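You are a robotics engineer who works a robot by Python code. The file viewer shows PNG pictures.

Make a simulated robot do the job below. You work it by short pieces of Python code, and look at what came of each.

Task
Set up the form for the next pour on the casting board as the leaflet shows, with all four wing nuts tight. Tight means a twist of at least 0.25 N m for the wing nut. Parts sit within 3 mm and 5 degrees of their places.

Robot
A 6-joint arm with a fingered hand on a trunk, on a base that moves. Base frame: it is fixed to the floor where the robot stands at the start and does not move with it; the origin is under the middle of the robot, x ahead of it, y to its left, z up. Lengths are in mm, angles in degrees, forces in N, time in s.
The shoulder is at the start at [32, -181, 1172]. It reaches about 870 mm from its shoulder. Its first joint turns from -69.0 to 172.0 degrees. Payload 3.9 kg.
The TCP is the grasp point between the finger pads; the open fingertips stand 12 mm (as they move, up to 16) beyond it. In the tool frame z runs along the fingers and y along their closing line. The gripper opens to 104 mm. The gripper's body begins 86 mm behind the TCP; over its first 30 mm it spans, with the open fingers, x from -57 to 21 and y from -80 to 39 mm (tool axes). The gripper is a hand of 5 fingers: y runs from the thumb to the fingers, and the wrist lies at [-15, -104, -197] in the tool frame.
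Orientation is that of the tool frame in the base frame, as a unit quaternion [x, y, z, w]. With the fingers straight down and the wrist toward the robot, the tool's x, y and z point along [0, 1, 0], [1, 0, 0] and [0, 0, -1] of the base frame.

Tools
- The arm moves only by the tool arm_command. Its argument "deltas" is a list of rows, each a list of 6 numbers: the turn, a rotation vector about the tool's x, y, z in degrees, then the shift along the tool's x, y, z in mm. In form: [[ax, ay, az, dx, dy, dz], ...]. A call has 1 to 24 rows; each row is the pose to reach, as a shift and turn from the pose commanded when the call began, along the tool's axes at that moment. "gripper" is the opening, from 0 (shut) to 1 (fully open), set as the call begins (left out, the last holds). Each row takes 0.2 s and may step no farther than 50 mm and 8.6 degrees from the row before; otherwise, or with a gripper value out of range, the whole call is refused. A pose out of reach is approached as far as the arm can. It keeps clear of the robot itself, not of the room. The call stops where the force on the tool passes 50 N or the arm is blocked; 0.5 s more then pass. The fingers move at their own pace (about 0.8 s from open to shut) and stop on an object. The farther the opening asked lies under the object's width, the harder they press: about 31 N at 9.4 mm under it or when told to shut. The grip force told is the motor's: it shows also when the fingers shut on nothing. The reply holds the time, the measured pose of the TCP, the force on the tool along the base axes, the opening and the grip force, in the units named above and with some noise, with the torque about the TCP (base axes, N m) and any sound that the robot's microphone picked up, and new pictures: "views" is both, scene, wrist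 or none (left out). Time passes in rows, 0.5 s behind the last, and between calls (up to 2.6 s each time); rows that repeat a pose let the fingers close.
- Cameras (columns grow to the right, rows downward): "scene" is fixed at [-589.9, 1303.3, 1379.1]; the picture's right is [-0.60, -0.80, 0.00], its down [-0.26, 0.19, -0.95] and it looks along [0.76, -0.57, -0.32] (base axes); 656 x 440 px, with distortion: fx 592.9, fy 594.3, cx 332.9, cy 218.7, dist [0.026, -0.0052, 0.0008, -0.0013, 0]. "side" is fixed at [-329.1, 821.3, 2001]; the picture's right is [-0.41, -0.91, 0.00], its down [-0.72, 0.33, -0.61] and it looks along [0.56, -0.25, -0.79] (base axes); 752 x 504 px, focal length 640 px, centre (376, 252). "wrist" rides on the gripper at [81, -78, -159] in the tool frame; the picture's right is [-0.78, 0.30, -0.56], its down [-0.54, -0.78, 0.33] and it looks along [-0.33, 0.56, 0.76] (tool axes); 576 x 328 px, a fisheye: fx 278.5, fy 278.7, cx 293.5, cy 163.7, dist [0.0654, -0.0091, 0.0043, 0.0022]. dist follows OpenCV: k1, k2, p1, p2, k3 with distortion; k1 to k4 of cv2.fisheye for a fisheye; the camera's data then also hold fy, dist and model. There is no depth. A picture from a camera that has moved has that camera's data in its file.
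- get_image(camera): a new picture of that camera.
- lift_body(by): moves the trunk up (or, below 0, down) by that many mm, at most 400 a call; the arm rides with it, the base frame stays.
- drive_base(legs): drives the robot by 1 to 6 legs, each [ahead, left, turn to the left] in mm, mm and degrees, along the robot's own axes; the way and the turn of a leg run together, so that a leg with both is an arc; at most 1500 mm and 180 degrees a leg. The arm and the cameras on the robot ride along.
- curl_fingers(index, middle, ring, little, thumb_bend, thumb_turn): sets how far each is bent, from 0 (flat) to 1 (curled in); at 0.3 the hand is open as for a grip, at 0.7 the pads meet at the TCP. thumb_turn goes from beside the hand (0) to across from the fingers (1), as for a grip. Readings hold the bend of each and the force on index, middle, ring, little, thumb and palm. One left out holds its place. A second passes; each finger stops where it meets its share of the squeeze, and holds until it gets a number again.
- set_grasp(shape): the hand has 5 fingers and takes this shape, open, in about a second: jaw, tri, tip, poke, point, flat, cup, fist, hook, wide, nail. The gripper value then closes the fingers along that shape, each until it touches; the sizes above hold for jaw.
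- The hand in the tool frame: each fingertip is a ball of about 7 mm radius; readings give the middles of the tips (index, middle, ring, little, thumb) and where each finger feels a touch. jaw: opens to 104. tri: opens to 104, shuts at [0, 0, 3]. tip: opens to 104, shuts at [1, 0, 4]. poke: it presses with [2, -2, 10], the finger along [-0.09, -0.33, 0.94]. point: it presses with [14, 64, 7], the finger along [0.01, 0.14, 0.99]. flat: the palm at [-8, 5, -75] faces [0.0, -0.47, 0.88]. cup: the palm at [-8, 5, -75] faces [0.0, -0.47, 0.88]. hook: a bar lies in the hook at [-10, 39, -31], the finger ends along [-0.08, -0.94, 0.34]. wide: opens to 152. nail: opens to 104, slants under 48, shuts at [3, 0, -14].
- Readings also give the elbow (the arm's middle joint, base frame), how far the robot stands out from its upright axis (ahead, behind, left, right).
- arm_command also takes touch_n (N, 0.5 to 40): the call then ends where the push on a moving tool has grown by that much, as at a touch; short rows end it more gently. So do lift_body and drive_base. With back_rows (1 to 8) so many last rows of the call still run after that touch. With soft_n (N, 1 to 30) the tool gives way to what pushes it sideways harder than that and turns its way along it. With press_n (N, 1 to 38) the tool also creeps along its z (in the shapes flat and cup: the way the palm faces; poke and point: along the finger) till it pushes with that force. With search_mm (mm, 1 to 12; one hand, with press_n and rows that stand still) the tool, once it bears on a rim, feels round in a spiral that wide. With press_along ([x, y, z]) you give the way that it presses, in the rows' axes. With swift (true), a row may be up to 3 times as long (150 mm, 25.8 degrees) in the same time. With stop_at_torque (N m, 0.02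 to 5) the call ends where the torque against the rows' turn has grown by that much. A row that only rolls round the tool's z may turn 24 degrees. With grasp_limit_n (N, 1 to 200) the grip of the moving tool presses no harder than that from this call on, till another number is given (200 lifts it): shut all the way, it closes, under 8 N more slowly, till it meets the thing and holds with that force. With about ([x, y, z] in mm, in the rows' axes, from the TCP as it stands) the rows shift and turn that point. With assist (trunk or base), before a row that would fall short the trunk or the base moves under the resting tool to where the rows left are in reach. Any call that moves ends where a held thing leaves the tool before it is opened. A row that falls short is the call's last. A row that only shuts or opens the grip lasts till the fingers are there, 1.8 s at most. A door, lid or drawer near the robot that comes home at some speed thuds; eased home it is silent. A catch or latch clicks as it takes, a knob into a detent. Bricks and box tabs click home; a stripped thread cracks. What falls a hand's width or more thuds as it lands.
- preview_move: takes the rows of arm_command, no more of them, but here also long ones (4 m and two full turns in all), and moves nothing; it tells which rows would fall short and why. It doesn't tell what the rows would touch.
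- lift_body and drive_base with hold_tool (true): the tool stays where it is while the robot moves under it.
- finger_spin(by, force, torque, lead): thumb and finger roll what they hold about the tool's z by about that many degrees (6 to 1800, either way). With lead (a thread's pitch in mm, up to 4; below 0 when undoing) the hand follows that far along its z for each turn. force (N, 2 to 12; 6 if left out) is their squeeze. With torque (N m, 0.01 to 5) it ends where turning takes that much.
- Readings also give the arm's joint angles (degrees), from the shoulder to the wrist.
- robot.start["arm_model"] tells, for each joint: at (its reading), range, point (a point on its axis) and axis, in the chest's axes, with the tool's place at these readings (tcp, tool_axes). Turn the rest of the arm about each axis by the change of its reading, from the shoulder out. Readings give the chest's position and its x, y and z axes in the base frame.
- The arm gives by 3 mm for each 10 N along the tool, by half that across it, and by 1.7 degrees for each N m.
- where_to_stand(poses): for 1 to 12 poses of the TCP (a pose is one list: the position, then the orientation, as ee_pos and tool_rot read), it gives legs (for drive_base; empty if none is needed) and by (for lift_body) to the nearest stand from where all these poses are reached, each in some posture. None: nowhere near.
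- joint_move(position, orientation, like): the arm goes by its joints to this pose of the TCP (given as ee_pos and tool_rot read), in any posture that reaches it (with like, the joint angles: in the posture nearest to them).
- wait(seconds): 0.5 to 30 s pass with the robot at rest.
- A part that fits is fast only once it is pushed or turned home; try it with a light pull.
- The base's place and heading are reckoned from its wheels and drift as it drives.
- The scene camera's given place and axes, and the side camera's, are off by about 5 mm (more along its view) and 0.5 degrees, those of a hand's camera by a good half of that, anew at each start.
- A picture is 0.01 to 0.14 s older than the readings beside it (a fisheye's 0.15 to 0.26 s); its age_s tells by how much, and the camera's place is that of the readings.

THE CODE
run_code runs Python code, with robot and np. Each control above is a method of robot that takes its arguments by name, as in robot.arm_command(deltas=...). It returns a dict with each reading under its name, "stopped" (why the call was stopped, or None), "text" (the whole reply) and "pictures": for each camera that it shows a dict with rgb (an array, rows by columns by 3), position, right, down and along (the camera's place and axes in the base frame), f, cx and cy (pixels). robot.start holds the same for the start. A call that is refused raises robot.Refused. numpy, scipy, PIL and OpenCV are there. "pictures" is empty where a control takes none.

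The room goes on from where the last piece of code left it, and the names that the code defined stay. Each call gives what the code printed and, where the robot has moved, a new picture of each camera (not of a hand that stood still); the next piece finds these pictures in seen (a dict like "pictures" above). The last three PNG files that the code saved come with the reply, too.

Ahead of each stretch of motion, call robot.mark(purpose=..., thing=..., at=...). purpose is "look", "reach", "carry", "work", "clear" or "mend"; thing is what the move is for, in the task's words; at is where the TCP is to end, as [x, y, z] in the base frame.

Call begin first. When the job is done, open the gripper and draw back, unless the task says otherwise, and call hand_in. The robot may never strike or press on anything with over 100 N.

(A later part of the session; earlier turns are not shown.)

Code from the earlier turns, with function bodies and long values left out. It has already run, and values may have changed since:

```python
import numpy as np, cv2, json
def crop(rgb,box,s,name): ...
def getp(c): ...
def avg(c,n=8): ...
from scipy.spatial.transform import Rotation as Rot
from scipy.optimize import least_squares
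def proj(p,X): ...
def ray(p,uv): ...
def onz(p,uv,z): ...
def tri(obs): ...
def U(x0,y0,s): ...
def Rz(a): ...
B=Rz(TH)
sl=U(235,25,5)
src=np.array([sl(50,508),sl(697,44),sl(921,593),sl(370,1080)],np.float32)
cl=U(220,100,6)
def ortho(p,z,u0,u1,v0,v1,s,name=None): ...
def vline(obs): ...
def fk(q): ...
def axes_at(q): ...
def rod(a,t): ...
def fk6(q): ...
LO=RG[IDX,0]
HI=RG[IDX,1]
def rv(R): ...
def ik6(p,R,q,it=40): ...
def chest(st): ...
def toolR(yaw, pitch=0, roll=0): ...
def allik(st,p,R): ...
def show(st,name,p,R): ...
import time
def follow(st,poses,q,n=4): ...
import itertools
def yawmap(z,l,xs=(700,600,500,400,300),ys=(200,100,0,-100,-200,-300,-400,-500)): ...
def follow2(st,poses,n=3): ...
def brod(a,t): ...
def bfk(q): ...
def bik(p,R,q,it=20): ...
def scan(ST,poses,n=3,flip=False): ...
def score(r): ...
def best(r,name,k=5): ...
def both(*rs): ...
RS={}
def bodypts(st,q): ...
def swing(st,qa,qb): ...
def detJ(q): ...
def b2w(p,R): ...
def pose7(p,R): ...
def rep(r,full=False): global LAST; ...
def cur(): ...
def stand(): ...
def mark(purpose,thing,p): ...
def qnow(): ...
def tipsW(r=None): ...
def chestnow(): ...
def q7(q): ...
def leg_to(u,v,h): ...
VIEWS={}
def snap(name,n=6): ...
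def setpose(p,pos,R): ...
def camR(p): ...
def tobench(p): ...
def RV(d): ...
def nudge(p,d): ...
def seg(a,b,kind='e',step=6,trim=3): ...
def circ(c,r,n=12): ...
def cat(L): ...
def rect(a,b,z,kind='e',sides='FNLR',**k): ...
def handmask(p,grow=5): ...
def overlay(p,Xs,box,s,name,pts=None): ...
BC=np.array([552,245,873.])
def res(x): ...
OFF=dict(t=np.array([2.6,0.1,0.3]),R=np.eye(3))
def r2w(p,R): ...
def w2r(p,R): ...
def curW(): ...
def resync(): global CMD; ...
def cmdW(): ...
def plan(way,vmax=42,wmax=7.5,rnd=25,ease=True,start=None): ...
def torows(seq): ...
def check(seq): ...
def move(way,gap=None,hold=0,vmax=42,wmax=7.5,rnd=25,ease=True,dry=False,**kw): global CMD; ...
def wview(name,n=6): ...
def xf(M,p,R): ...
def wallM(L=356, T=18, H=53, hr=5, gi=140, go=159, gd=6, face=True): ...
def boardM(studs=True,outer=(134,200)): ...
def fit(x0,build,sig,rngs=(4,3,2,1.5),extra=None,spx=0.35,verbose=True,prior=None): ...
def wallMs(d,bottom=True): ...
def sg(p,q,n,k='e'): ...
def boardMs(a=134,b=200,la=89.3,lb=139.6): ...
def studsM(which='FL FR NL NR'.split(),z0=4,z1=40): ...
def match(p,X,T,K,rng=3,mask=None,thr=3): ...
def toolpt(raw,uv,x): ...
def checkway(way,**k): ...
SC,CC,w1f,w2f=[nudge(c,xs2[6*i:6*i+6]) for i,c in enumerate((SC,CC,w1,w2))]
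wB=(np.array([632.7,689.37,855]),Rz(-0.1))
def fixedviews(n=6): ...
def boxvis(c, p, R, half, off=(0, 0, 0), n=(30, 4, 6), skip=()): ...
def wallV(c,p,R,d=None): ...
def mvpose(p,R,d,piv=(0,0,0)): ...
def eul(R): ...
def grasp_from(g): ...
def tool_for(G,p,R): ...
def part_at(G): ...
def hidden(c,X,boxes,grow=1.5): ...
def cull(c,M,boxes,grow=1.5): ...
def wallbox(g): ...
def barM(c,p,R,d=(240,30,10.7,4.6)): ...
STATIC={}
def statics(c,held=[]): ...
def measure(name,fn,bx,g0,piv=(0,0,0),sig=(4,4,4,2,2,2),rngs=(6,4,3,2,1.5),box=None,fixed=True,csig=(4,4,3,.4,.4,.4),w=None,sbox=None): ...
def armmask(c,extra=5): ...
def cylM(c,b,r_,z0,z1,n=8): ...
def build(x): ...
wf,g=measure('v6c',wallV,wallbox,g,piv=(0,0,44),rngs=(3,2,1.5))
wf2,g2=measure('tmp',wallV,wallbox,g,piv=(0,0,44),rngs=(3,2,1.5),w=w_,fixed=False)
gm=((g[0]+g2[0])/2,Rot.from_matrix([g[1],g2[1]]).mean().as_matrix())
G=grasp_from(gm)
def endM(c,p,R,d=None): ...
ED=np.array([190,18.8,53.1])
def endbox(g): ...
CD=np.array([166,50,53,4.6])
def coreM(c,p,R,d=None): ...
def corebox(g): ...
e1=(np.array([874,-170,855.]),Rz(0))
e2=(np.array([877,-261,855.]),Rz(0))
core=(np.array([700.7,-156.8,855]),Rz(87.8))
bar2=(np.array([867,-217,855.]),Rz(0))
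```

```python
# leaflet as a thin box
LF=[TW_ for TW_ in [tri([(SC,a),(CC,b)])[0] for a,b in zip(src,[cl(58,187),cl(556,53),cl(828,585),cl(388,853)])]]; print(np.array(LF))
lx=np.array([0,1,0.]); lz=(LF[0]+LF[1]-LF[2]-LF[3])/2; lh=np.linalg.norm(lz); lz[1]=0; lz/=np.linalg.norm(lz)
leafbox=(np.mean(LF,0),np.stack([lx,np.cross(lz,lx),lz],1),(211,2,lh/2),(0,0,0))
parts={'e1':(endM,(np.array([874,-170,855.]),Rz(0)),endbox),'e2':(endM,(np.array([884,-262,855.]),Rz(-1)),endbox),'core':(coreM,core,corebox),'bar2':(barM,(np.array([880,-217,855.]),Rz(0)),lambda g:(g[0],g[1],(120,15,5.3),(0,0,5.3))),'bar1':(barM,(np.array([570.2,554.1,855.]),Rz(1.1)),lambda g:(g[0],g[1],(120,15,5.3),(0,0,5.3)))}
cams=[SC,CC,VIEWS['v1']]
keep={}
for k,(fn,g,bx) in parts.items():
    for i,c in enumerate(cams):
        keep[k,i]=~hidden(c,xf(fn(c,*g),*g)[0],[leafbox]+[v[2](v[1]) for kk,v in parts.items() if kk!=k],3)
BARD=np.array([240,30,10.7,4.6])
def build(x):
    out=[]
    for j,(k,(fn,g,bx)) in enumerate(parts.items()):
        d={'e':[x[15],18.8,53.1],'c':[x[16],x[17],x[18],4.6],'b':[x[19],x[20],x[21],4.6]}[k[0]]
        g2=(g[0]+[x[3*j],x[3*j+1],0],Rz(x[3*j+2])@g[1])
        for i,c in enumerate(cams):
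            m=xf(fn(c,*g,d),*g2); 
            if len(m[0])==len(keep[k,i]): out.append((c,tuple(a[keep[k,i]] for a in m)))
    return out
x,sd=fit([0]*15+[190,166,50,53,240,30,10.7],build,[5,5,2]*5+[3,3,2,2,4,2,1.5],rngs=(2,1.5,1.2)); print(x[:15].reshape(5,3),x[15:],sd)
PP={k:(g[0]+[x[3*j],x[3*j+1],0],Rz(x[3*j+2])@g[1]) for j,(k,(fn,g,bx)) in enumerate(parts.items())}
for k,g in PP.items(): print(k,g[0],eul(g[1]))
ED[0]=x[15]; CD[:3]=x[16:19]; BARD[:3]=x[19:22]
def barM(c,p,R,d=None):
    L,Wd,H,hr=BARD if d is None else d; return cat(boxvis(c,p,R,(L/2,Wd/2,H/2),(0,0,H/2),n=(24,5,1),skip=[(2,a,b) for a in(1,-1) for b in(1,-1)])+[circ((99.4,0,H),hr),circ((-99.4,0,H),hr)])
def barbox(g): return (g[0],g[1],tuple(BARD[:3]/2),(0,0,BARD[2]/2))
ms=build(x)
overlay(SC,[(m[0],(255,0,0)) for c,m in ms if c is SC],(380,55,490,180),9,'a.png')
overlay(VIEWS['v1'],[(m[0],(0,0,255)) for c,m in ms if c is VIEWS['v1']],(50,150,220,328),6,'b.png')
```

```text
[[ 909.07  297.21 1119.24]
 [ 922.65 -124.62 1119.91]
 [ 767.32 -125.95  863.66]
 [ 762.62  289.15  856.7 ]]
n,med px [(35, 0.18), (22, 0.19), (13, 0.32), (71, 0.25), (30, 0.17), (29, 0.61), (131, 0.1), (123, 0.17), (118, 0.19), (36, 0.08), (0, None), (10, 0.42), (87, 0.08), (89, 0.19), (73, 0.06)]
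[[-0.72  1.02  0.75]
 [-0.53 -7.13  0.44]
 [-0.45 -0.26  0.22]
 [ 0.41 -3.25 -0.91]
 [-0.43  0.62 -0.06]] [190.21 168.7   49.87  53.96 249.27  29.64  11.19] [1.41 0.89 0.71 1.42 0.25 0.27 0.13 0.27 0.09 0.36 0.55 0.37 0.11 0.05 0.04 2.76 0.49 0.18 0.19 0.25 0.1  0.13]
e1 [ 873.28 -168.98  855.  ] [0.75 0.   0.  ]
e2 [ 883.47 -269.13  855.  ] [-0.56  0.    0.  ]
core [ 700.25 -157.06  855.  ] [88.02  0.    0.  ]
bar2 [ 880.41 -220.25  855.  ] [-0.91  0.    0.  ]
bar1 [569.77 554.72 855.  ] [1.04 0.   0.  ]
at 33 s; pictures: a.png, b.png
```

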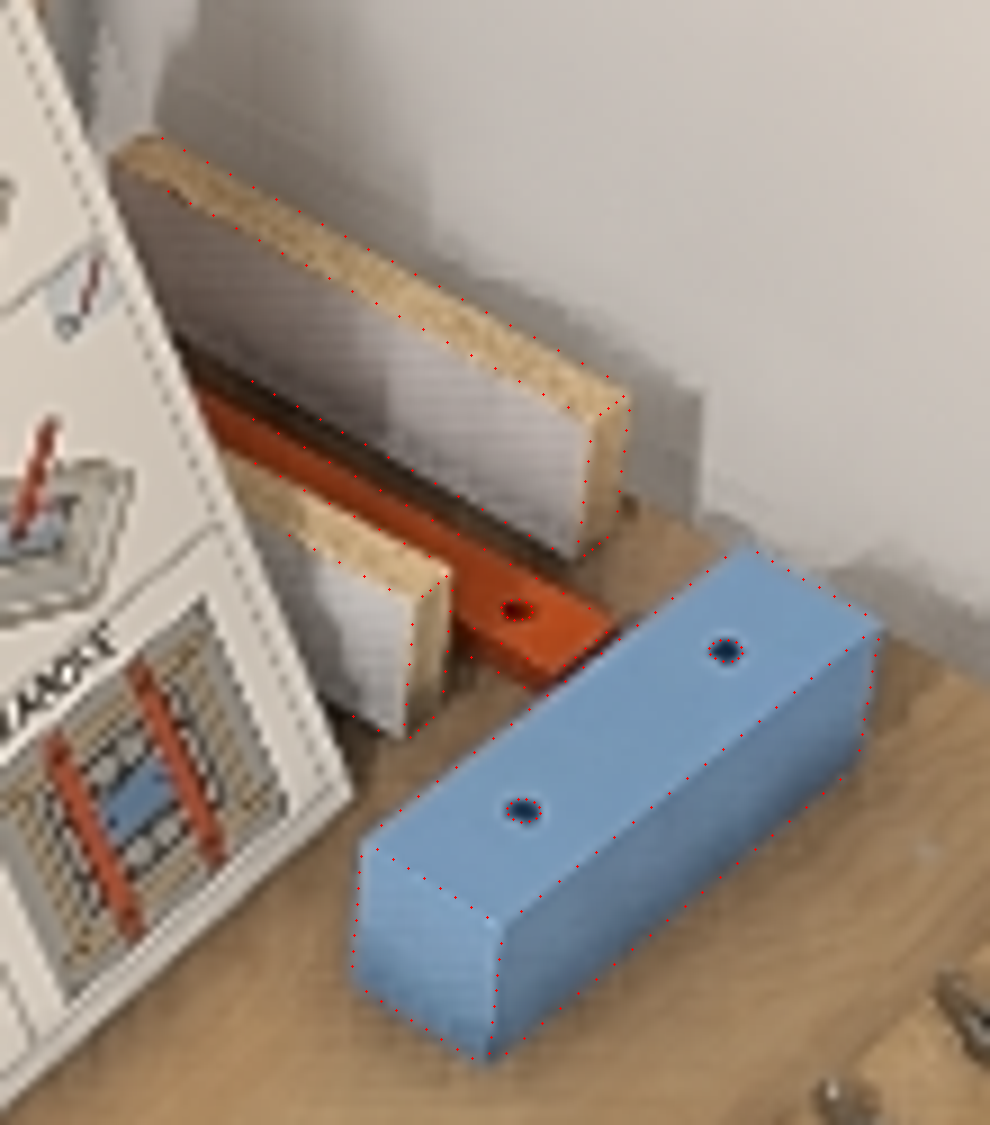

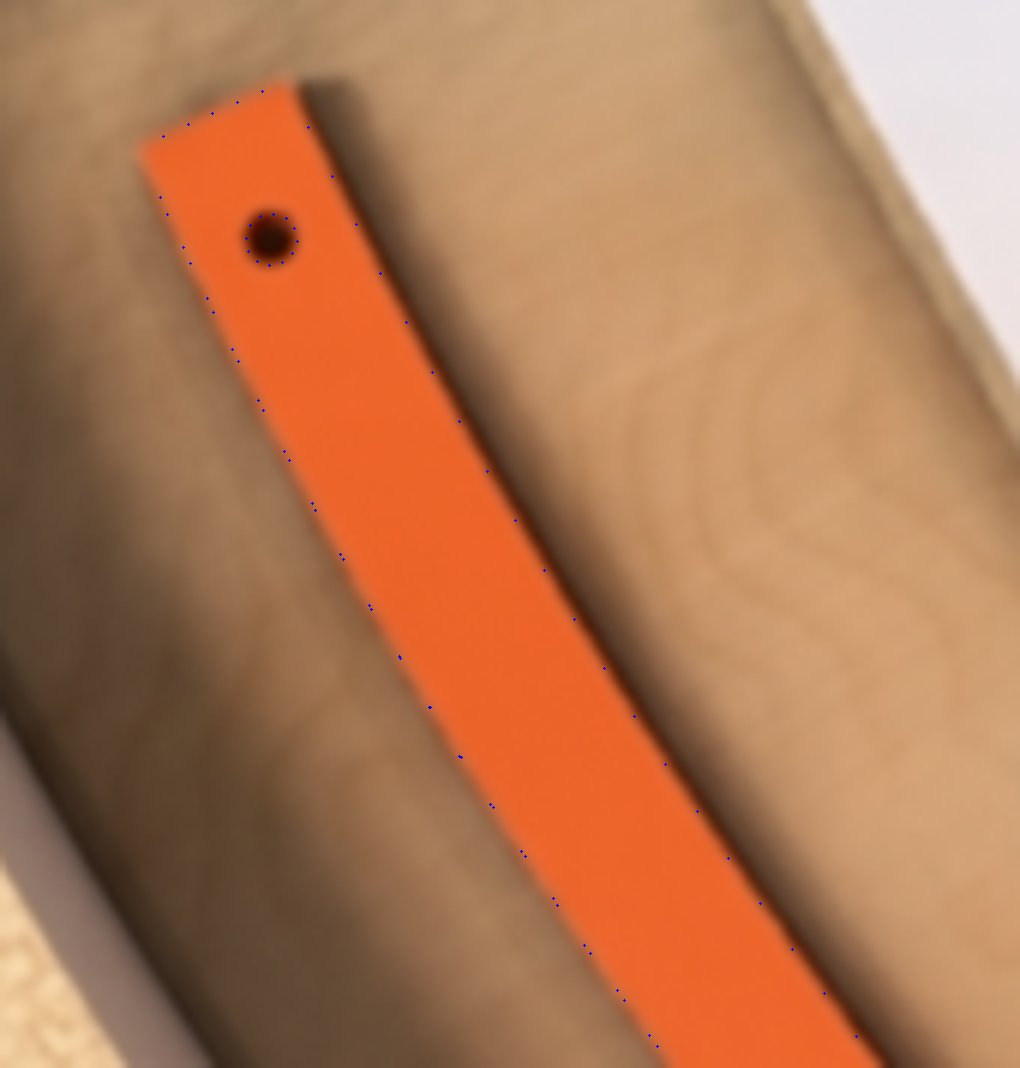

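```python
def onv(p,uv,v):
    d=ray(p,uv); o=p['position']; return o+d*(v-o[1])/d[1]
print('strut',onv(CC,cl(197,478),294),onv(CC,cl(148,730),291),'base',onz(CC,cl(20,780),856),onz(SC,sl(80,888),856),'strut foot R',onz(CC,cl(345,765),857))
p,R=cmdW()
for pt in (-15,-10,-5,0,5):
    print(pt,checkway([(p+[0,0,55],R),([600,400,990],toolR(45,pt)),([632,689,960],toolR(90,pt)),([632,689,888],toolR(90,pt))]),'|',checkway([(p+[0,0,55],R),([600,400,990],toolR(45,pt)),([632,689,960],toolR(90,pt)),([632,689,1010],toolR(90,pt))]))
GR=np.array(list(itertools.product(range(-200,101,25),range(0,651,25),range(-30,71,10),[0])),float)
for pt in (-10,0): best(scan(GR,[([453,245,905],toolR(5,pt)),([453,245,1005],toolR(5,pt))]),'near %d'%pt,12)
```

```text
strut [ 848.72  294.   1005.57] [881.38 291.   890.88] base [951.79 290.48 856.  ] [950.82 295.34 856.  ] strut foot R [838.05 207.81 857.  ]
-15 rows 17 sv 35 margin 22 elbow z 1059 vmin 239 dq 13 q [ 30.   4.  76.  38. -84. -82.] | rows 17 sv 35 margin 15 elbow z 1059 vmin 239 dq 13 q [  35.    5.   91.   39. -100.  -70.]
-10 rows 17 sv 35 margin 19 elbow z 1068 vmin 239 dq 12 q [ 33.   5.  71.  39. -87. -80.] | rows 16 sv 35 margin 12 elbow z 1068 vmin 239 dq 13 q [  38.    6.   86.   41. -103.  -68.]
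-5 rows 17 sv 35 margin 16 elbow z 1078 vmin 239 dq 12 q [ 37.   5.  64.  39. -90. -79.] | rows 16 sv 35 margin 10 elbow z 1077 vmin 239 dq 12 q [  41.    6.   81.   42. -105.  -66.]
0 rows 17 sv 35 margin 14 elbow z 1088 vmin 239 dq 11 q [ 41.   5.  56.  40. -91. -78.] | rows 16 sv 35 margin 8 elbow z 1088 vmin 239 dq 11 q [  44.    6.   75.   43. -107.  -65.]
5 rows 16 sv 35 margin 12 elbow z 1098 vmin 239 dq 11 q [ 47.   5.  46.  41. -92. -79.] | rows 16 sv 35 margin 6 elbow z 1098 vmin 239 dq 11 q [  48.    6.   68.   44. -109.  -64.]
near -10 1081
    [-125.   50.   50.    0.] sv104 mg21 cl193
    [-50. 650. -20.   0.] sv103 mg22 cl226
    [-25. 650. -20.   0.] sv103 mg23 cl220
    [-150.   75.   50.    0.] sv104 mg21 cl195
    [-175.  175.   40.    0.] sv103 mg24 cl222
    [-75. 625. -10.   0.] sv103 mg30 cl241
    [-175.  100.   50.    0.] sv103 mg21 cl198
    [-150.  150.   40.    0.] sv102 mg23 cl219
    [-75. 650. -10.   0.] sv102 mg33 cl243
    [-75. 600. -10.   0.] sv102 mg26 cl240
    [-150.   50.   50.    0.] sv102 mg22 cl198
    [-100.  600.  -10.    0.] sv102 mg25 cl245
near 0 1107
    [-100.  550.  -10.    0.] sv105 mg24 cl243
    [-25. 650. -20.   0.] sv104 mg27 cl221
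    [-100.  575.  -10.    0.] sv104 mg27 cl244
    [-50. 625. -20.   0.] sv104 mg23 cl225
    [-150.  475.    0.    0.] sv104 mg24 cl258
    [-150.  500.    0.    0.] sv104 mg28 cl258
    [-150.  450.    0.    0.] sv103 mg21 cl258
    [-175.  425.   10.    0.] sv103 mg30 cl261
    [-25. 625. -20.   0.] sv103 mg25 cl219
    [-175.  400.   10.    0.] sv103 mg26 cl261
    [-125.   25.   50.    0.] sv103 mg23 cl192
    [-200.  350.   20.    0.] sv103 mg31 cl258
at 33 s; pictures: none, as the robot has not moved
```

```python
print(onz(CC,cl(148,730),857),onz(CC,cl(197,478),1000))
farW=(np.array([651.4,245,873.]),Rz(90)); STATIC['far']=(wallV,farW,wallbox)
p,R=cmdW()
mark('clear','far long wall',p+[0,0,60])
r=move([(p+[0,0,2],R)],gap=40,vmax=2,ease=False)
r=move([(p+[0,0,62],R)],vmax=28,ease=False)
mark('reach','near long wall',[630,689,887])
OFF['t']=np.array([4.5,2.5,1.0])
way=[([615,440,990],toolR(50,3)),([630,689.4,965],toolR(95,0)),([630,689.4,925],toolR(95,0))]
r=move(way,gap=44,vmax=40,rnd=35,hold=2)
wf,_=measure('v7',None,None,None)
s7,c7=fixedviews()
crop(s7['rgb'],(150,290,290,430),7,'b.png')
```

```text
[941.62 211.62 857.  ] [ 861.15  277.02 1000.  ]
rows 1 sv 28 margin 39 elbow z 1168 vmin 237 dq 3 q [ 36.  46.  41.  63. -59. -31.]
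t 34.3 stop None | tcp [646.  241.7 917.5] yaw 4.5 z [-0.004, 0.177, -0.984] F [ 0.5 -0.  -0.1] M [ 0.03  0.01 -0.02] gap 37.8 gf 0.0 ff [0.0, 0.0, 0.1, 0.1, 0.0, 0.0]
   > joints allow a turn about the tool's z of: [90.0, 0.0]
rows 3 sv 37 margin 47 elbow z 1164 vmin 240 dq 5 q [ 30.  52.  57.  64. -64. -19.]
t 35.4 stop None | tcp [647.7 243.3 976.5] yaw 4.5 z [-0.004, 0.177, -0.984] F [ 0.4 -0.1  0.5] M [ 0.03 -0.01 -0.02] gap 39.7 gf 0.2 ff [0.0, 0.0, 0.1, 0.1, 0.0, 0.1]
   > joints allow a turn about the tool's z of: [100.0, -10.0]
rows 17 sv 47 margin 12 elbow z 1095 vmin 254 dq 8 q [ 43.   5.  61.  41. -99. -78.]
t 38.9 stop None | tcp [624.8 684.9 922.9] yaw 95.1 z [-0.0, -0.002, -1.0] F [ 0.6 -0.5 -0.8] M [ 0.01 -0.03  0.  ] gap 43.0 gf 0.1 ff [0.1, 0.0, 0.0, 0.0, 0.0, 0.0]
   > mean force: [0.19, -0.16, -0.57]
   > joints allow a turn about the tool's z of: [90.0, -20.0]
cam [-2.02 -2.01  1.1  -0.08 -0.14  0.1 ] sd [0.35 0.43 0.23 0.1  0.09 0.04]
at 39 s; pictures: scene, wrist, side, a.png, b.png
```

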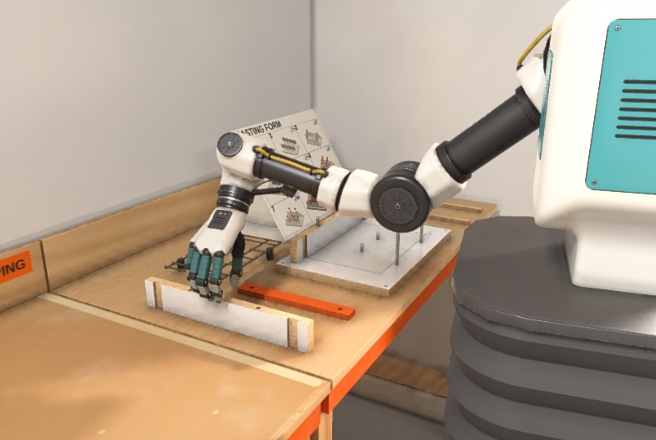

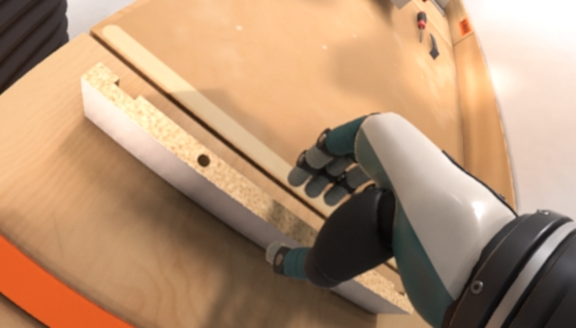

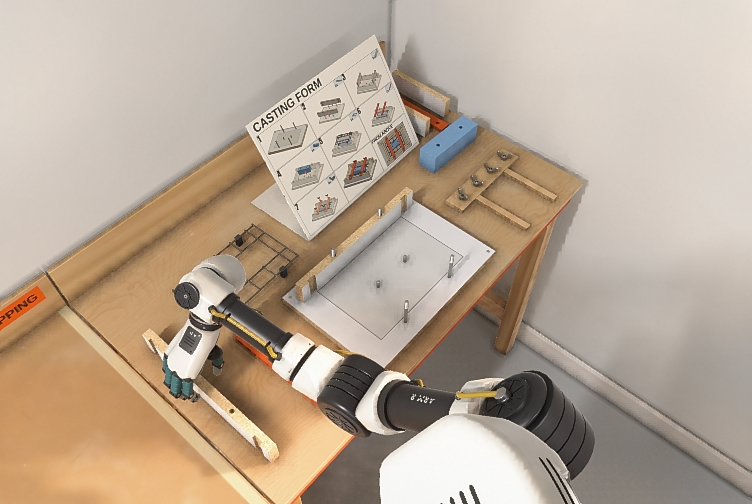

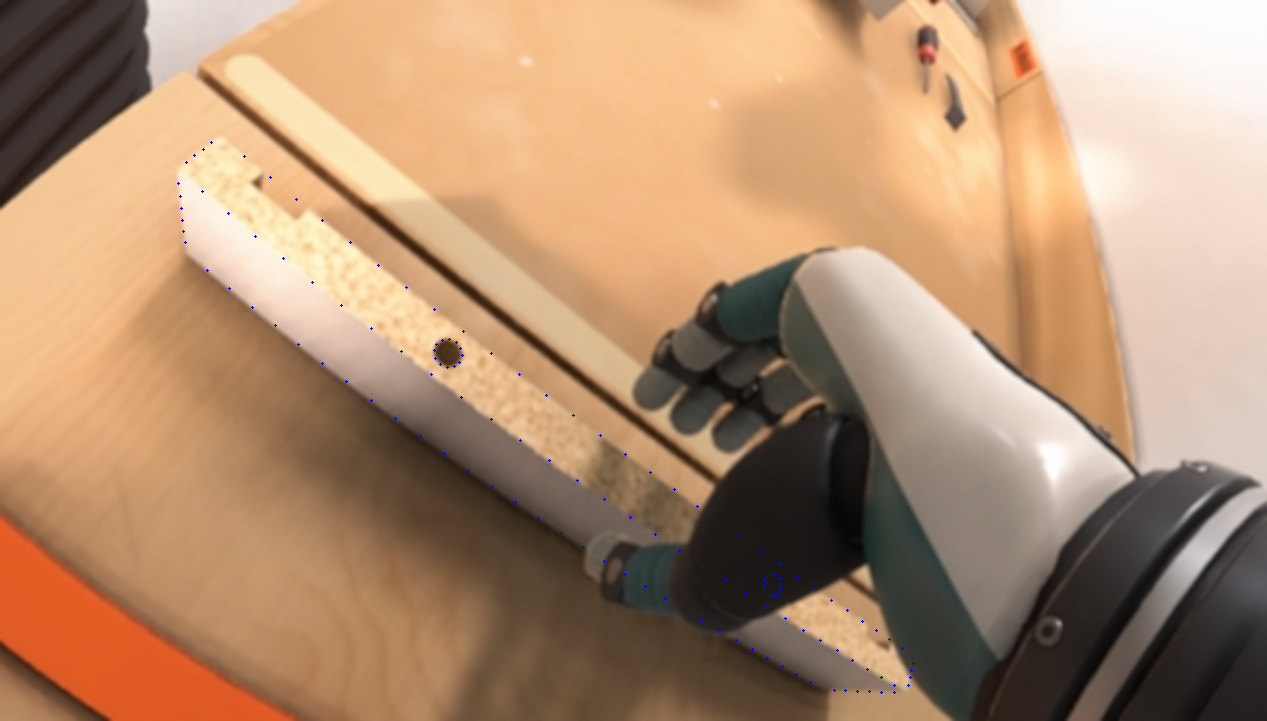

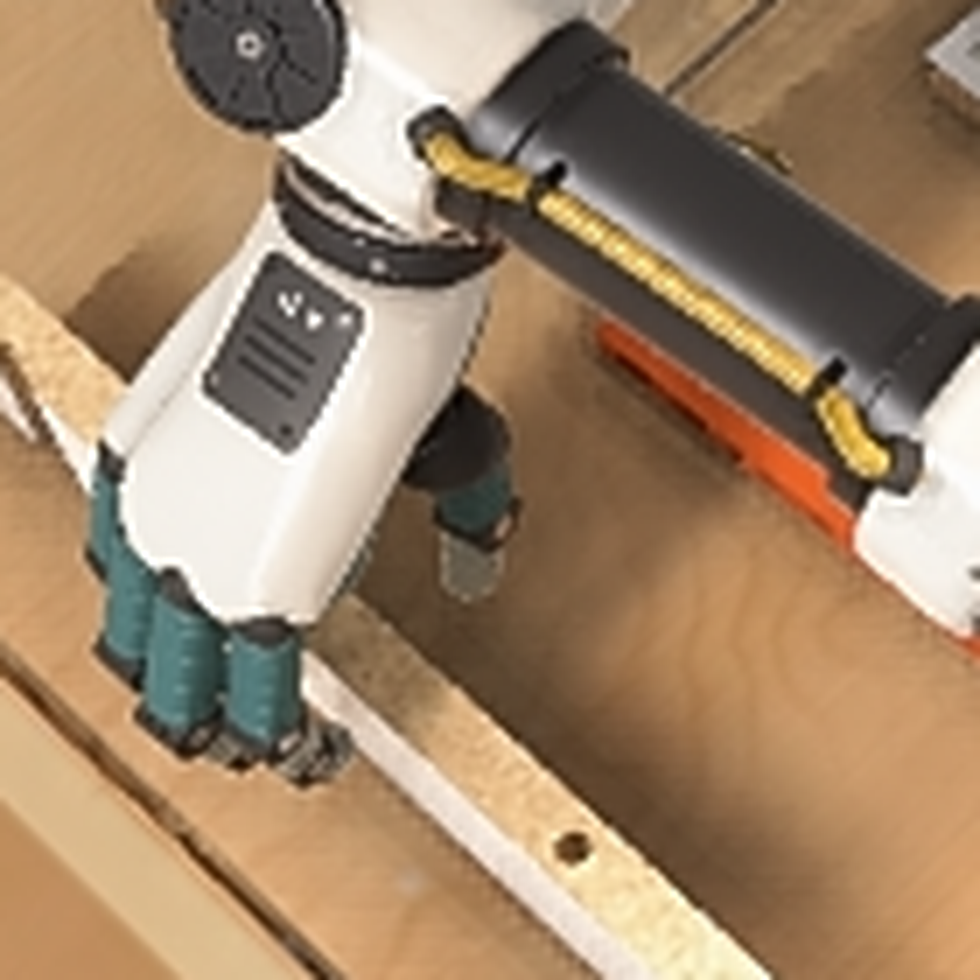

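```python
HE=np.zeros(6)
def rawcam(raw,he):
    q=tobench(raw); Rt=B.T@Rot.from_quat(raw['q']).as_matrix()
    return q['position']+Rt@he[:3], Rt@RV(he[3:])@Rt.T@camR(q)
def handeye(groups):
    def res(x):
        o=[x[:3]/3,x[3:6]/.3]
        for i,ks in enumerate(groups):
            y=x[6+6*i:12+6*i]; o.append(y[3:5]/.2); o.append([y[2]/3])
            for k in ks:
                v=VIEWS[k]; p,R=rawcam(v['raw'],x[:6]); Ro=RV(y[3:]); p=Ro@(p-BC)+BC+y[:3]; R=Ro@R
                # compare at a point 250 mm ahead, where the fit is best
                o.append(((p+250*R[:,2])-(v['position']+250*camR(v)[:,2]))/.7); o.append(np.degrees(rv(R@camR(v).T))/.25)
        return np.concatenate(o)
    s=least_squares(res,np.zeros(6+6*len(groups))); print('HE',s.x[:6],'\nOFF',s.x[6:].reshape(-1,6),'rms',np.sqrt(np.mean(s.fun**2)),'sd',np.sqrt(np.diag(np.linalg.inv(s.jac.T@s.jac)))[:6]); return s.x
GROUPS=[['v1','v2','v4','v5','v6c','v7']]
x=handeye(GROUPS); HE=x[:6]
pW,RW=cmdW(); OFF['t']=x[6:9]; OFF['R']=RV(x[9:12]); print(pW,cmdW()[0])
def wview(name,n=6):
    p=snap(name,n); pos,R=r2w(*rawcam(p,HE)); q=setpose(p,pos,R); q['raw']=p; q['mask']=handmask(q); VIEWS[name]=q; return q
r=move([([629.7,689.4,887],toolR(95,0))],vmax=16,ease=False)
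r=rep(robot.arm_command(deltas=[[0]*6],gripper=0,grasp_limit_n=22))
```

```text
HE [ 2.07 -0.58  2.61 -0.03 -0.07  0.16] 
OFF [[ 4.11  1.34  4.37 -0.04 -0.04  0.06]] rms 0.8586856714707539 sd [0.57 0.51 1.82 0.1  0.1  0.13]
[630.  689.4 925. ] [629.11 688.35 928.16]
rows 3 sv 53 margin 19 elbow z 1116 vmin 587 dq 5 q [ 44.   5.  51.  40. -92. -84.]
t 40.6 stop None | tcp [623.9 686.2 881.4] yaw 95.1 z [-0.002, -0.002, -1.0] F [ 0.   0.  -0.3] M [ 0.01 -0.   -0.02] gap 43.0 gf 0.0 ff [0.0, 0.0, 0.0, 0.0, 0.0, 0.1]
   > joints allow a turn about the tool's z of: [90.0, -10.0]
t 42.5 stop None | tcp [623.8 686.4 881.6] yaw 95.2 z [-0.002, -0.002, -1.0] F [ 0.2 -0.3  0.3] M [-0.01  0.04  0.09] gap 12.7 gf 22.0 ff [10.9, 5.4, 3.4, 0.2, 20.0, 0.0]
   > mean force: [-0.1, 0.37, 0.11]
   > touch: [[6.1, 11.3, 4.0], [-9.9, 8.7, 3.2], [-27.1, 7.1, -0.6], -, [-0.6, -8.8, 3.4]]
   > joints allow a turn about the tool's z of: [90.0, -10.0]
at 43 s; pictures: scene, wrist, side
```

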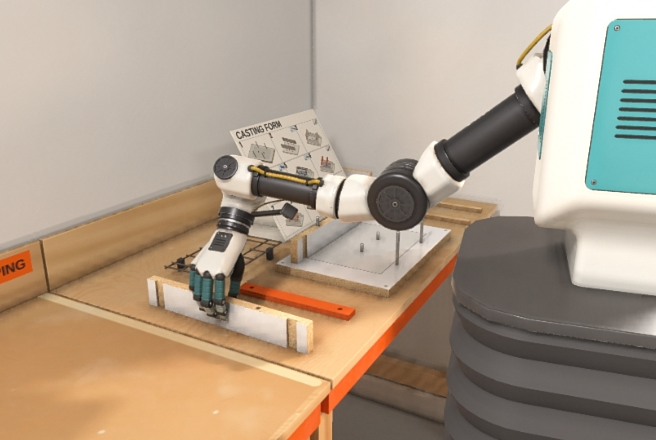

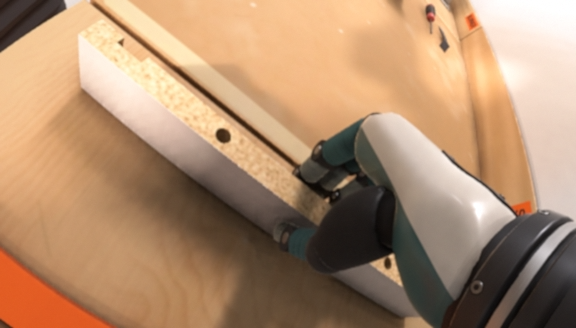

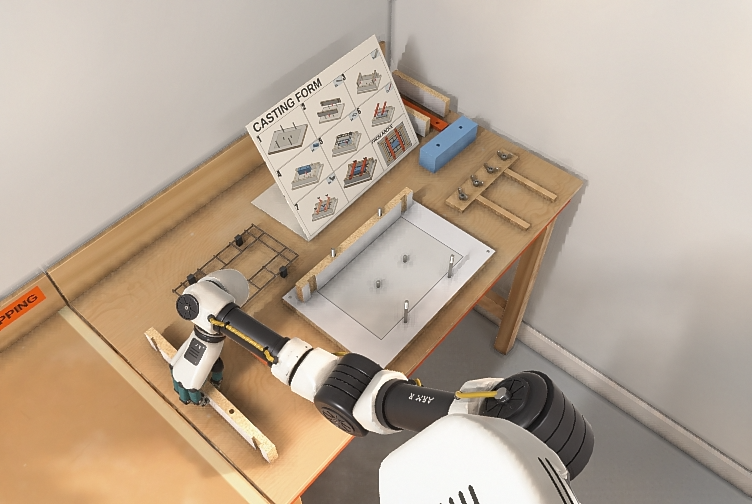

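```python
def handS(gap=30):
    g=(gap-30)/2; S=[(0,-21.5-g,2,7),(0,-34-.75*g,-20,9.5),(0,-38-.55*g,-40,10),(0,-44-.35*g,-60,15),(0,-45-.15*g,-85,19),(-5,-45,-105,22)]
    for x,dy,dz in((6,0,0),(-11,6,2),(-27,3,-3),(-43,-3,-13)):
        S+=[(x,21.5+g,3+dz,7),(x,29+dy/2+.85*g,-12+dz,8),(x,38+dy+.55*g,-34+dz/2,9),(x,34+dy+.3*g,-50+dz/2,9),(x,27+dy/2,-68,13)]
    for x in(3,-17,-37):
        for s in(0,.33,.66,1): S.append((x,12-62*s,-82-48*s,20))
    S+=[(-15,-70,-152,38),(-15,-104,-197,47),(-15,-116,-213,47),(81,-78,-159,22),(50,-78,-159,12)]
    return np.array(S,float)
ROOMV=-333
def boxd(X,b):
    p,R,half,off=b; d=np.abs((X-p)@R-np.array(off))-np.array(half); return np.linalg.norm(np.maximum(d,0),axis=-1)+np.minimum(d.max(-1),0)
def clear_hand(p,R,gap=30,boxes=()):
    S=handS(gap); X=S[:,:3]@R.T+p; r_=S[:,3]
    o={'leaf':(boxd(X,leafbox)-r_).min(),'room':(X[:,1]-ROOMV-r_).min(),'table':(X[:,2]-855-r_).min()}
    for k,b in boxes: o[k]=(boxd(X,b)-r_).min()
    return {k:round(float(v)) for k,v in o.items()}
ob=[('core',corebox(PP['core'])),('bar2',barbox(PP['bar2']))]
print('e1 yaw+90')
for pt in(0,-10,-20,-30):
    for rl in(-16,-12,-8,0,8):
        R=toolR(95,pt,rl); print(pt,rl,R[:,2].round(2),clear_hand(np.array([870,-169,892.]),R,28,ob+[('e2',endbox(PP['e2']))]))
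print('e2 yaw-90')
for pt in(0,10,20,30):
    R=toolR(-85,pt,0); print(pt,R[:,2].round(2),clear_hand(np.array([885,-269,895.]),R,28,ob+[('e1',endbox(PP['e1']))]))
```

```text
e1 yaw+90
0 -16 [-0.02  0.27 -0.96] {'leaf': 34, 'room': -51, 'table': 22, 'core': 126, 'bar2': 18, 'e2': 29}
0 -12 [-0.02  0.21 -0.98] {'leaf': 30, 'room': -39, 'table': 24, 'core': 128, 'bar2': 19, 'e2': 34}
0 -8 [-0.01  0.14 -0.99] {'leaf': 27, 'room': -26, 'table': 25, 'core': 128, 'bar2': 20, 'e2': 39}
0 0 [ 0.  0. -1.] {'leaf': 21, 'room': 3, 'table': 25, 'core': 127, 'bar2': 22, 'e2': 48}
0 8 [ 0.01 -0.14 -0.99] {'leaf': 14, 'room': 33, 'table': 22, 'core': 126, 'bar2': 24, 'e2': 52}
-10 -16 [ 0.14  0.29 -0.95] {'leaf': 29, 'room': -54, 'table': 23, 'core': 103, 'bar2': 18, 'e2': 28}
-10 -12 [ 0.15  0.22 -0.96] {'leaf': 25, 'room': -42, 'table': 24, 'core': 105, 'bar2': 19, 'e2': 33}
-10 -8 [ 0.16  0.15 -0.98] {'leaf': 21, 'room': -29, 'table': 25, 'core': 107, 'bar2': 20, 'e2': 38}
-10 0 [ 0.17  0.02 -0.98] {'leaf': 15, 'room': 0, 'table': 26, 'core': 113, 'bar2': 22, 'e2': 48}
-10 8 [ 0.18 -0.12 -0.98] {'leaf': 7, 'room': 30, 'table': 23, 'core': 119, 'bar2': 24, 'e2': 51}
-20 -16 [ 0.3  0.3 -0.9] {'leaf': 26, 'room': -56, 'table': 23, 'core': 81, 'bar2': 19, 'e2': 26}
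-20 -12 [ 0.32  0.24 -0.92] {'leaf': 22, 'room': -44, 'table': 24, 'core': 82, 'bar2': 19, 'e2': 31}
-20 -8 [ 0.33  0.17 -0.93] {'leaf': 17, 'room': -32, 'table': 25, 'core': 83, 'bar2': 20, 'e2': 36}
-20 0 [ 0.34  0.03 -0.94] {'leaf': 10, 'room': -4, 'table': 25, 'core': 87, 'bar2': 22, 'e2': 46}
-20 8 [ 0.35 -0.11 -0.93] {'leaf': 3, 'room': 27, 'table': 22, 'core': 93, 'bar2': 24, 'e2': 51}
-30 -16 [ 0.45  0.32 -0.83] {'leaf': 23, 'room': -59, 'table': 23, 'core': 61, 'bar2': 19, 'e2': 23}
-30 -12 [ 0.47  0.25 -0.85] {'leaf': 19, 'room': -47, 'table': 25, 'core': 59, 'bar2': 20, 'e2': 28}
-30 -8 [ 0.48  0.18 -0.86] {'leaf': 15, 'room': -34, 'table': 26, 'core': 58, 'bar2': 20, 'e2': 32}
-30 0 [ 0.5   0.04 -0.87] {'leaf': 7, 'room': -7, 'table': 24, 'core': 60, 'bar2': 22, 'e2': 42}
-30 8 [ 0.51 -0.1  -0.86] {'leaf': 2, 'room': 23, 'table': 22, 'core': 66, 'bar2': 24, 'e2': 50}
e2 yaw-90
0 [ 0.  0. -1.] {'leaf': 2, 'room': 11, 'table': 28, 'core': 125, 'bar2': 23, 'e1': 49}
10 [ 0.17  0.02 -0.98] {'leaf': 25, 'room': 10, 'table': 26, 'core': 115, 'bar2': 23, 'e1': 49}
20 [ 0.34  0.03 -0.94] {'leaf': 41, 'room': 10, 'table': 24, 'core': 97, 'bar2': 23, 'e1': 49}
30 [ 0.5   0.04 -0.87] {'leaf': 45, 'room': 9, 'table': 20, 'core': 78, 'bar2': 23, 'e1': 48}
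at 43 s; pictures: none, as the robot has not moved
```

```python
GR=np.array(list(itertools.product(range(-150,126,25),range(0,551,25),range(-40,91,10),[0])),float)
SLOT={'L':[552,394,910],'R':[552,96,910]}
up=lambda p,d:np.array(p,float)+[0,0,d]
for pt in(0,-10,-20):
    R=toolR(95,pt,6); RS['e1',pt]=scan(GR,[(up([870,-169,892],0),R),([860,-185,950],R),([760,-185,1000],R)]); best(RS['e1',pt],'pick e1 %d'%pt,4)
    for s in 'LR':
        RS['e1'+s,pt]=scan(GR,[(SLOT[s],R),(up(SLOT[s],90),R)]); best(both(RS['e1',pt],RS['e1'+s,pt]),'  +place %s'%s,2)
for pt in(10,20,30):
    R=toolR(-85,pt,-3); RS['e2',pt]=scan(GR,[([883,-269,892],R),([860,-255,950],R),([760,-230,1000],R)]); best(RS['e2',pt],'pick e2 %d'%pt,4)
    for s in 'LR':
        RS['e2'+s,pt]=scan(GR,[(SLOT[s],R),(up(SLOT[s],90),R)]); best(both(RS['e2',pt],RS['e2'+s,pt]),'  +place %s'%s,2)
RS['core']=scan(GR,[([700,-157,895],toolR(0)),([690,-150,1005],toolR(0))]); best(RS['core'],'pick core',4)
RS['coreP']=scan(GR,[([552,245,912],toolR(0)),([552,245,1005],toolR(0))]); best(both(RS['core'],RS['coreP']),'  +place',4)
```

```text
pick e1 0 0
  +place L 0
  +place R 0
pick e1 -10 0
  +place L 0
  +place R 0
pick e1 -20 0
  +place L 0
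  +place R 0
pick e2 10 0
  +place L 0
  +place R 0
pick e2 20 4
    [125.   0.  30.   0.] sv32 mg9 cl51
    [125.  25.  30.   0.] sv30 mg10 cl48
    [125.  50.  30.   0.] sv26 mg11 cl44
    [125.  75.  30.   0.] sv19 mg13 cl40
  +place L 0
  +place R 0
pick e2 30 10
    [125.   0.  30.   0.] sv56 mg16 cl34
    [125.  25.  30.   0.] sv55 mg17 cl29
    [125.  50.  30.   0.] sv53 mg18 cl23
    [125.  75.  30.   0.] sv50 mg20 cl17
  +place L 0
  +place R 0
pick core 352
    [125. 150. -10.   0.] sv102 mg21 cl68
    [100. 150.   0.   0.] sv101 mg32 cl62
    [50. 50. 10.  0.] sv100 mg32 cl63
    [50. 25. 10.  0.] sv100 mg29 cl62
  +place 69
    [-50. 125.  30.   0.] sv55 mg11 cl93
    [-25. 150.  30.   0.] sv56 mg11 cl69
    [-25. 175.  30.   0.] sv51 mg14 cl80
    [-100.    0.   40.    0.] sv49 mg16 cl52
at 43 s; pictures: none, as the robot has not moved
```

```python
def chestB(ST):
    ST=np.atleast_2d(np.array(ST,float)); f=-ST[:,3]/162.
    Rb=Rot.from_euler('z',ST[:,2:3],degrees=True).as_matrix(); Rc=Rb@Rot.from_euler('y',4.9*f[:,None],degrees=True).as_matrix()
    pc=np.einsum('nij,nj->ni',Rb,np.stack([-25+18*f,-1+0*f,1337.3+ST[:,3]],1))+np.stack([ST[:,0],ST[:,1],0*f],1); return Rc,pc
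def chest(st):
    Rc,pc=chestB([st]); return Rc[0],pc[0]
I3=np.eye(3)
OBS=[(np.array([700,400,835.]),I3,(316,700,20),(0,0,0)),(np.array([552,245,910.]),I3,(110,180,55),(0,0,0)),corebox(PP['core']),(np.array([570,-130,873.]),I3,(25,115,20),(0,0,0)),leafbox]
def armS(pts,wc):
    el=pts[:,2]; sh=pts[:,1]; L=[(el,64),(sh*.5+el*.5,45),(sh*.25+el*.75,45),(pts[:,3],50),(pts[:,3]*.66+wc*.34,42),(pts[:,3]*.33+wc*.67,42),(wc,45),(wc+(wc-pts[:,4])*.2,38),(sh,75)]
    return np.stack([l[0] for l in L],1),np.array([l[1] for l in L])
def scan(ST,poses,n=3,flip=False,retq=False):
    ST=np.array(ST,float);N=len(ST); Rc,pc=chestB(ST)
    seq=[poses[0]]
    for (pa,Ra),(pb,Rb_) in zip(poses[:-1],poses[1:]):
        r=rv(Ra.T@Rb_); seq+=[(np.array(pa)+(np.array(pb)-np.array(pa))*s,Ra@Rot.from_rotvec(r*s).as_matrix()) for s in np.arange(1,n+1)/n]
    R=poses[0][1]; yaw=(np.degrees(np.arctan2(R[1,1],R[0,1]))-ST[:,2]+180)%360-180
    q=np.tile([25,30,95,15,-70,0.],(N,1)); q[:,5]=-yaw
    SV=np.full(N,-1.);MG=np.full(N,1e9);CL=np.full(N,1e9)
    sh=Rc@np.array([39,-180,0.])+pc; ok=np.ones(N,bool)
    for p,R in seq: ok&=np.linalg.norm(sh-(np.array(p)+R@np.array([-15,-104,-197.])),axis=1)<715
    alive=np.where(ok)[0]; SV[alive]=1e9
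    for i,(p,R) in enumerate(seq):
        a=alive
        if len(a)==0: break
        qq,e,sv,pts,wc=bik(np.einsum('nji,nj->ni',Rc[a],np.array(p)-pc[a]),Rc[a].transpose(0,2,1)@R,q[a],25 if i==0 else 8)
        q[a]=qq; SV[a]=np.minimum(SV[a],sv); MG[a]=np.minimum(MG[a],np.minimum(qq-LO,HI-qq).min(1))
        X,r_=armS(pts,wc); X=np.einsum('nij,nkj->nki',Rc[a],X)+pc[a][:,None]
        cl=(X[...,1]-ROOMV-r_).min(1)
        for b in OBS: cl=np.minimum(cl,(boxd(X,b)-r_).min(1))
        CL[a]=np.minimum(CL[a],cl); bad=(e>1); SV[a[bad]]=-1; alive=a[~bad]
    return (SV,MG,CL,q) if retq else (SV,MG,CL)
GR=np.array(list(itertools.product(range(-150,126,25),range(25,451,25),range(-20,91,10),[0,-80,-160,-240])),float)
t=time.time()
for pt in(0,-10,-20,-30):
    R=toolR(95,pt,6); RS['e1',pt]=scan(GR,[(up([870,-169,892],0),R),([860,-185,950],R),([760,-185,1000],R)]); best(RS['e1',pt],'pick e1 %d'%pt,4)
    for s in 'LR':
        RS['e1'+s,pt]=scan(GR,[(SLOT[s],R),(up(SLOT[s],90),R)]); best(both(RS['e1',pt],RS['e1'+s,pt]),'  +place %s'%s,2)
for pt in(10,20,30):
    R=toolR(-85,pt,-3); RS['e2',pt]=scan(GR,[([883,-269,892],R),([860,-255,950],R),([760,-230,1000],R)]); best(RS['e2',pt],'pick e2 %d'%pt,4)
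    for s in 'LR':
        RS['e2'+s,pt]=scan(GR,[(SLOT[s],R),(up(SLOT[s],90),R)]); best(both(RS['e2',pt],RS['e2'+s,pt]),'  +place %s'%s,2)
print(time.time()-t)
```

```text
pick e1 0 0
  +place L 0
  +place R 0
pick e1 -10 0
  +place L 0
  +place R 0
pick e1 -20 0
    [ 125.  125.   20. -240.] sv23 mg2 cl15
    [ 100.   50.   20. -240.] sv21 mg1 cl7
    [ 100.   75.   20. -240.] sv0 mg1 cl18
  +place L 0
  +place R 0
pick e1 -30 11
    [ 125.  125.   10. -240.] sv38 mg7 cl33
    [ 125.  100.   10. -240.] sv47 mg6 cl21
    [ 125.  150.   10. -240.] sv26 mg7 cl47
    [ 125.  100.   10. -160.] sv32 mg15 cl15
  +place L 0
  +place R 0
pick e2 10 0
  +place L 0
  +place R 0
pick e2 20 24
    [125.  25.  30.   0.] sv30 mg10 cl26
    [125.  25.  20. -80.] sv49 mg7 cl18
    [125.  50.  20. -80.] sv47 mg7 cl17
    [100. 100.  30. -80.] sv35 mg7 cl16
  +place L 0
  +place R 0
    [100. 150.  30. -80.] sv13 mg2 cl14
pick e2 30 120
    [125.  25.  20. -80.] sv70 mg13 cl32
    [125.  50.  20. -80.] sv69 mg13 cl32
    [125.  75.  20. -80.] sv67 mg14 cl31
    [125. 100.  20. -80.] sv64 mg15 cl30
  +place L 0
  +place R 0
    [  50.  150.   30. -160.] sv18 mg3 cl13
    [  50.  125.   30. -160.] sv31 mg1 cl17
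42.025431871414185
at 43 s; pictures: none, as the robot has not moved
```

```python
out=[]
for yaw,pts_,rls in((-85,(10,20,30,40,50),(0,8,15,22,30)),(95,(-10,-20,-30,-40,-50),(-4,0,4,8,12))):
    for uu in(800,815,830,850,870):
        for pt in pts_:
            for rl in rls:
                R=toolR(yaw,pt,rl); c=clear_hand(np.array([uu,-169,895.]),R,26,ob); m=min(c.values())
                if m>=4: out.append((yaw,uu,pt,rl,m,c))
for o in out: print(o)
```

```text
(-85, 800, 10, 8, 4, {'leaf': 4, 'room': 107, 'table': 24, 'core': 25, 'bar2': 18})
(-85, 800, 10, 15, 8, {'leaf': 8, 'room': 103, 'table': 21, 'core': 25, 'bar2': 17})
(-85, 800, 10, 22, 11, {'leaf': 11, 'room': 96, 'table': 19, 'core': 26, 'bar2': 15})
(-85, 800, 10, 30, 13, {'leaf': 16, 'room': 89, 'table': 17, 'core': 27, 'bar2': 13})
(-85, 800, 20, 8, 5, {'leaf': 5, 'room': 106, 'table': 21, 'core': 19, 'bar2': 15})
(-85, 800, 20, 15, 9, {'leaf': 9, 'room': 102, 'table': 19, 'core': 20, 'bar2': 13})
(-85, 800, 20, 22, 11, {'leaf': 13, 'room': 95, 'table': 17, 'core': 18, 'bar2': 11})
(-85, 800, 20, 30, 9, {'leaf': 18, 'room': 88, 'table': 15, 'core': 17, 'bar2': 9})
(-85, 800, 30, 8, 7, {'leaf': 7, 'room': 106, 'table': 17, 'core': 10, 'bar2': 10})
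(-85, 800, 30, 15, 8, {'leaf': 11, 'room': 101, 'table': 15, 'core': 8, 'bar2': 8})
(-85, 800, 30, 22, 6, {'leaf': 15, 'room': 95, 'table': 13, 'core': 8, 'bar2': 6})
(-85, 800, 30, 30, 5, {'leaf': 18, 'room': 87, 'table': 11, 'core': 9, 'bar2': 5})
(-85, 815, 10, 15, 4, {'leaf': 4, 'room': 103, 'table': 21, 'core': 40, 'bar2': 17})
(-85, 815, 10, 22, 10, {'leaf': 10, 'room': 96, 'table': 19, 'core': 41, 'bar2': 15})
(-85, 815, 10, 30, 13, {'leaf': 15, 'room': 89, 'table': 17, 'core': 40, 'bar2': 13})
(-85, 815, 20, 8, 4, {'leaf': 4, 'room': 106, 'table': 21, 'core': 32, 'bar2': 15})
(-85, 815, 20, 15, 7, {'leaf': 7, 'room': 102, 'table': 19, 'core': 31, 'bar2': 14})
(-85, 815, 20, 22, 11, {'leaf': 11, 'room': 95, 'table': 17, 'core': 31, 'bar2': 12})
(-85, 815, 20, 30, 9, {'leaf': 15, 'room': 88, 'table': 15, 'core': 31, 'bar2': 9})
(-85, 815, 30, 8, 4, {'leaf': 4, 'room': 106, 'table': 17, 'core': 19, 'bar2': 10})
(-85, 815, 30, 15, 8, {'leaf': 8, 'room': 101, 'table': 15, 'core': 20, 'bar2': 8})
(-85, 815, 30, 22, 6, {'leaf': 11, 'room': 95, 'table': 13, 'core': 21, 'bar2': 6})
(-85, 815, 30, 30, 5, {'leaf': 16, 'room': 87, 'table': 11, 'core': 20, 'bar2': 5})
(-85, 815, 40, 8, 5, {'leaf': 5, 'room': 106, 'table': 11, 'core': 7, 'bar2': 6})
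(-85, 815, 40, 15, 4, {'leaf': 8, 'room': 101, 'table': 9, 'core': 7, 'bar2': 4})
(-85, 815, 40, 22, 4, {'leaf': 12, 'room': 94, 'table': 7, 'core': 7, 'bar2': 4})
(-85, 830, 10, 22, 6, {'leaf': 6, 'room': 96, 'table': 19, 'core': 55, 'bar2': 16})
(-85, 830, 10, 30, 13, {'leaf': 18, 'room': 89, 'table': 17, 'core': 53, 'bar2': 13})
(-85, 830, 20, 15, 8, {'leaf': 8, 'room': 102, 'table': 19, 'core': 44, 'bar2': 14})
(-85, 830, 20, 22, 12, {'leaf': 14, 'room': 95, 'table': 17, 'core': 44, 'bar2': 12})
(-85, 830, 20, 30, 9, {'leaf': 17, 'room': 88, 'table': 15, 'core': 45, 'bar2': 9})
(-85, 830, 30, 15, 8, {'leaf': 9, 'room': 101, 'table': 15, 'core': 32, 'bar2': 8})
(-85, 830, 30, 22, 6, {'leaf': 13, 'room': 95, 'table': 13, 'core': 32, 'bar2': 6})
(-85, 830, 30, 30, 5, {'leaf': 17, 'room': 87, 'table': 11, 'core': 33, 'bar2': 5})
(-85, 830, 40, 8, 4, {'leaf': 4, 'room': 106, 'table': 11, 'core': 17, 'bar2': 6})
(-85, 830, 40, 15, 5, {'leaf': 10, 'room': 101, 'table': 9, 'core': 18, 'bar2': 5})
(-85, 830, 40, 22, 4, {'leaf': 12, 'room': 94, 'table': 7, 'core': 20, 'bar2': 4})
(-85, 850, 10, 30, 13, {'leaf': 21, 'room': 89, 'table': 17, 'core': 72, 'bar2': 13})
(-85, 850, 20, 22, 11, {'leaf': 11, 'room': 95, 'table': 17, 'core': 62, 'bar2': 12})
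(-85, 850, 20, 30, 9, {'leaf': 22, 'room': 88, 'table': 15, 'core': 62, 'bar2': 9})
(-85, 850, 30, 15, 4, {'leaf': 4, 'room': 101, 'table': 15, 'core': 48, 'bar2': 8})
(-85, 850, 30, 22, 7, {'leaf': 13, 'room': 95, 'table': 13, 'core': 49, 'bar2': 7})
(-85, 850, 30, 30, 5, {'leaf': 23, 'room': 87, 'table': 11, 'core': 50, 'bar2': 5})
(-85, 850, 40, 15, 5, {'leaf': 7, 'room': 101, 'table': 9, 'core': 32, 'bar2': 5})
(-85, 850, 40, 22, 4, {'leaf': 15, 'room': 94, 'table': 7, 'core': 33, 'bar2': 4})
(-85, 870, 10, 22, 9, {'leaf': 9, 'room': 96, 'table': 19, 'core': 92, 'bar2': 16})
(-85, 870, 10, 30, 13, {'leaf': 28, 'room': 89, 'table': 17, 'core': 92, 'bar2': 13})
(-85, 870, 20, 22, 7, {'leaf': 7, 'room': 95, 'table': 17, 'core': 80, 'bar2': 12})
(-85, 870, 20, 30, 10, {'leaf': 24, 'room': 88, 'table': 15, 'core': 81, 'bar2': 10})
(-85, 870, 30, 15, 6, {'leaf': 6, 'room': 101, 'table': 15, 'core': 65, 'bar2': 9})
(-85, 870, 30, 22, 7, {'leaf': 14, 'room': 95, 'table': 13, 'core': 66, 'bar2': 7})
(-85, 870, 30, 30, 5, {'leaf': 23, 'room': 87, 'table': 11, 'core': 67, 'bar2': 5})
(-85, 870, 40, 15, 5, {'leaf': 5, 'room': 101, 'table': 9, 'core': 47, 'bar2': 5})
(-85, 870, 40, 22, 4, {'leaf': 13, 'room': 94, 'table': 7, 'core': 48, 'bar2': 4})
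(95, 870, -10, 4, 10, {'leaf': 10, 'room': 14, 'table': 28, 'core': 119, 'bar2': 26})
(95, 870, -10, 8, 6, {'leaf': 6, 'room': 30, 'table': 26, 'core': 120, 'bar2': 27})
(95, 870, -20, 4, 6, {'leaf': 6, 'room': 11, 'table': 27, 'core': 93, 'bar2': 26})
at 43 s; pictures: none, as the robot has not moved
```

```python
def relpose(st,p,R):
    # the pose (W) that the tool must have now, so that it lands on (p,R) when the base is at st
    pr,Rr=w2r(p,R); s=stand(); Ra=Rz(st[2]); Rb=Rz(s[2]); M=Rb@Ra.T
    return r2w(M@(pr-np.array([st[0],st[1],0]))+np.array([s[0],s[1],0]),M@Rr)
def drive(u,v,h,**kw):
    r=rep(robot.drive_base(legs=[leg_to(u,v,h)],**kw)); resync(); print('stand',stand()); return r
del STATIC['wB']
mark('carry','near long wall',[453,245,905])
G=grasp_from((wB[0],Rz(-1.5)))
nearW=(np.array([452.6,245,873.]),Rz(-90))
stB=(-150,455,5)
tgt=tool_for(G,[452.6,245,968],nearW[1]); car=relpose(stB,*tgt); print(tgt[0],car[0],np.degrees(np.arctan2(car[1][1,1],car[1][0,1])))
p,R=cmdW()
r=move([(p+[0,0,70],R),((p+car[0])/2*[1,1,0]+[0,0,1000],Rz(-35)@R),car],vmax=30,wmax=6,rnd=30)
if r['stopped'] is None:
    r=drive(*stB)
    r=rep(robot.wait(seconds=0.5))
```

```text
[ 452.55  248.   1000.  ] [661.31 609.45 999.94] 13.099996607526347
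rows 17 sv 59 margin 14 elbow z 1063 vmin 554 dq 6 q [ 29.   5.  92.   6. -84.  -1.]
t 46.4 stop None | tcp [657.2 605.8 996.1] yaw 12.9 z [-0.003, -0.003, -1.0] F [ 0.4 -0.2 -3.3] M [ 0.05 -0.03  0.02] gap 12.4 gf 21.6 ff [12.0, 5.7, 2.9, 0.1, 20.8, 0.0]
   > touch: [[6.3, 10.8, 4.4], [-10.1, 9.1, 3.8], [-27.0, 7.7, 0.0], -, [0.9, -9.0, 3.3]]
   > joints allow a turn about the tool's z of: [130.0, -100.0]
t 50.0 stop None | tcp [451.6 253.1 995.4] yaw 6.5 z [-0.004, -0.001, -1.0] F [-0.4 -0.1 -3. ] M [-0.04 -0.01 -0.03] gap 12.4 gf 21.6 ff [12.0, 5.9, 2.6, 0.3, 20.8, 0.0]
   > touch: [[6.3, 10.8, 4.5], [-9.9, 9.4, 3.3], [-27.4, 7.0, 0.2], -, [0.2, -9.0, 3.3]]
stand [-146.07  458.41    5.2 ]
t 50.5 stop None | tcp [451.7 253.  995.5] yaw 6.7 z [0.0, 0.0, -1.0] F [ 0.2  0.7 -1.8] M [0.04 0.   0.01] gap 12.4 gf 22.0 ff [11.9, 6.0, 2.6, 0.3, 20.9, 0.0]
   > mean force: [0.0, 0.44, -2.46]
   > touch: [[6.4, 10.9, 4.5], [-10.7, 9.3, 3.6], [-27.5, 6.8, 0.2], -, [0.4, -8.7, 3.0]]
at 51 s; pictures: scene, wrist, side
```

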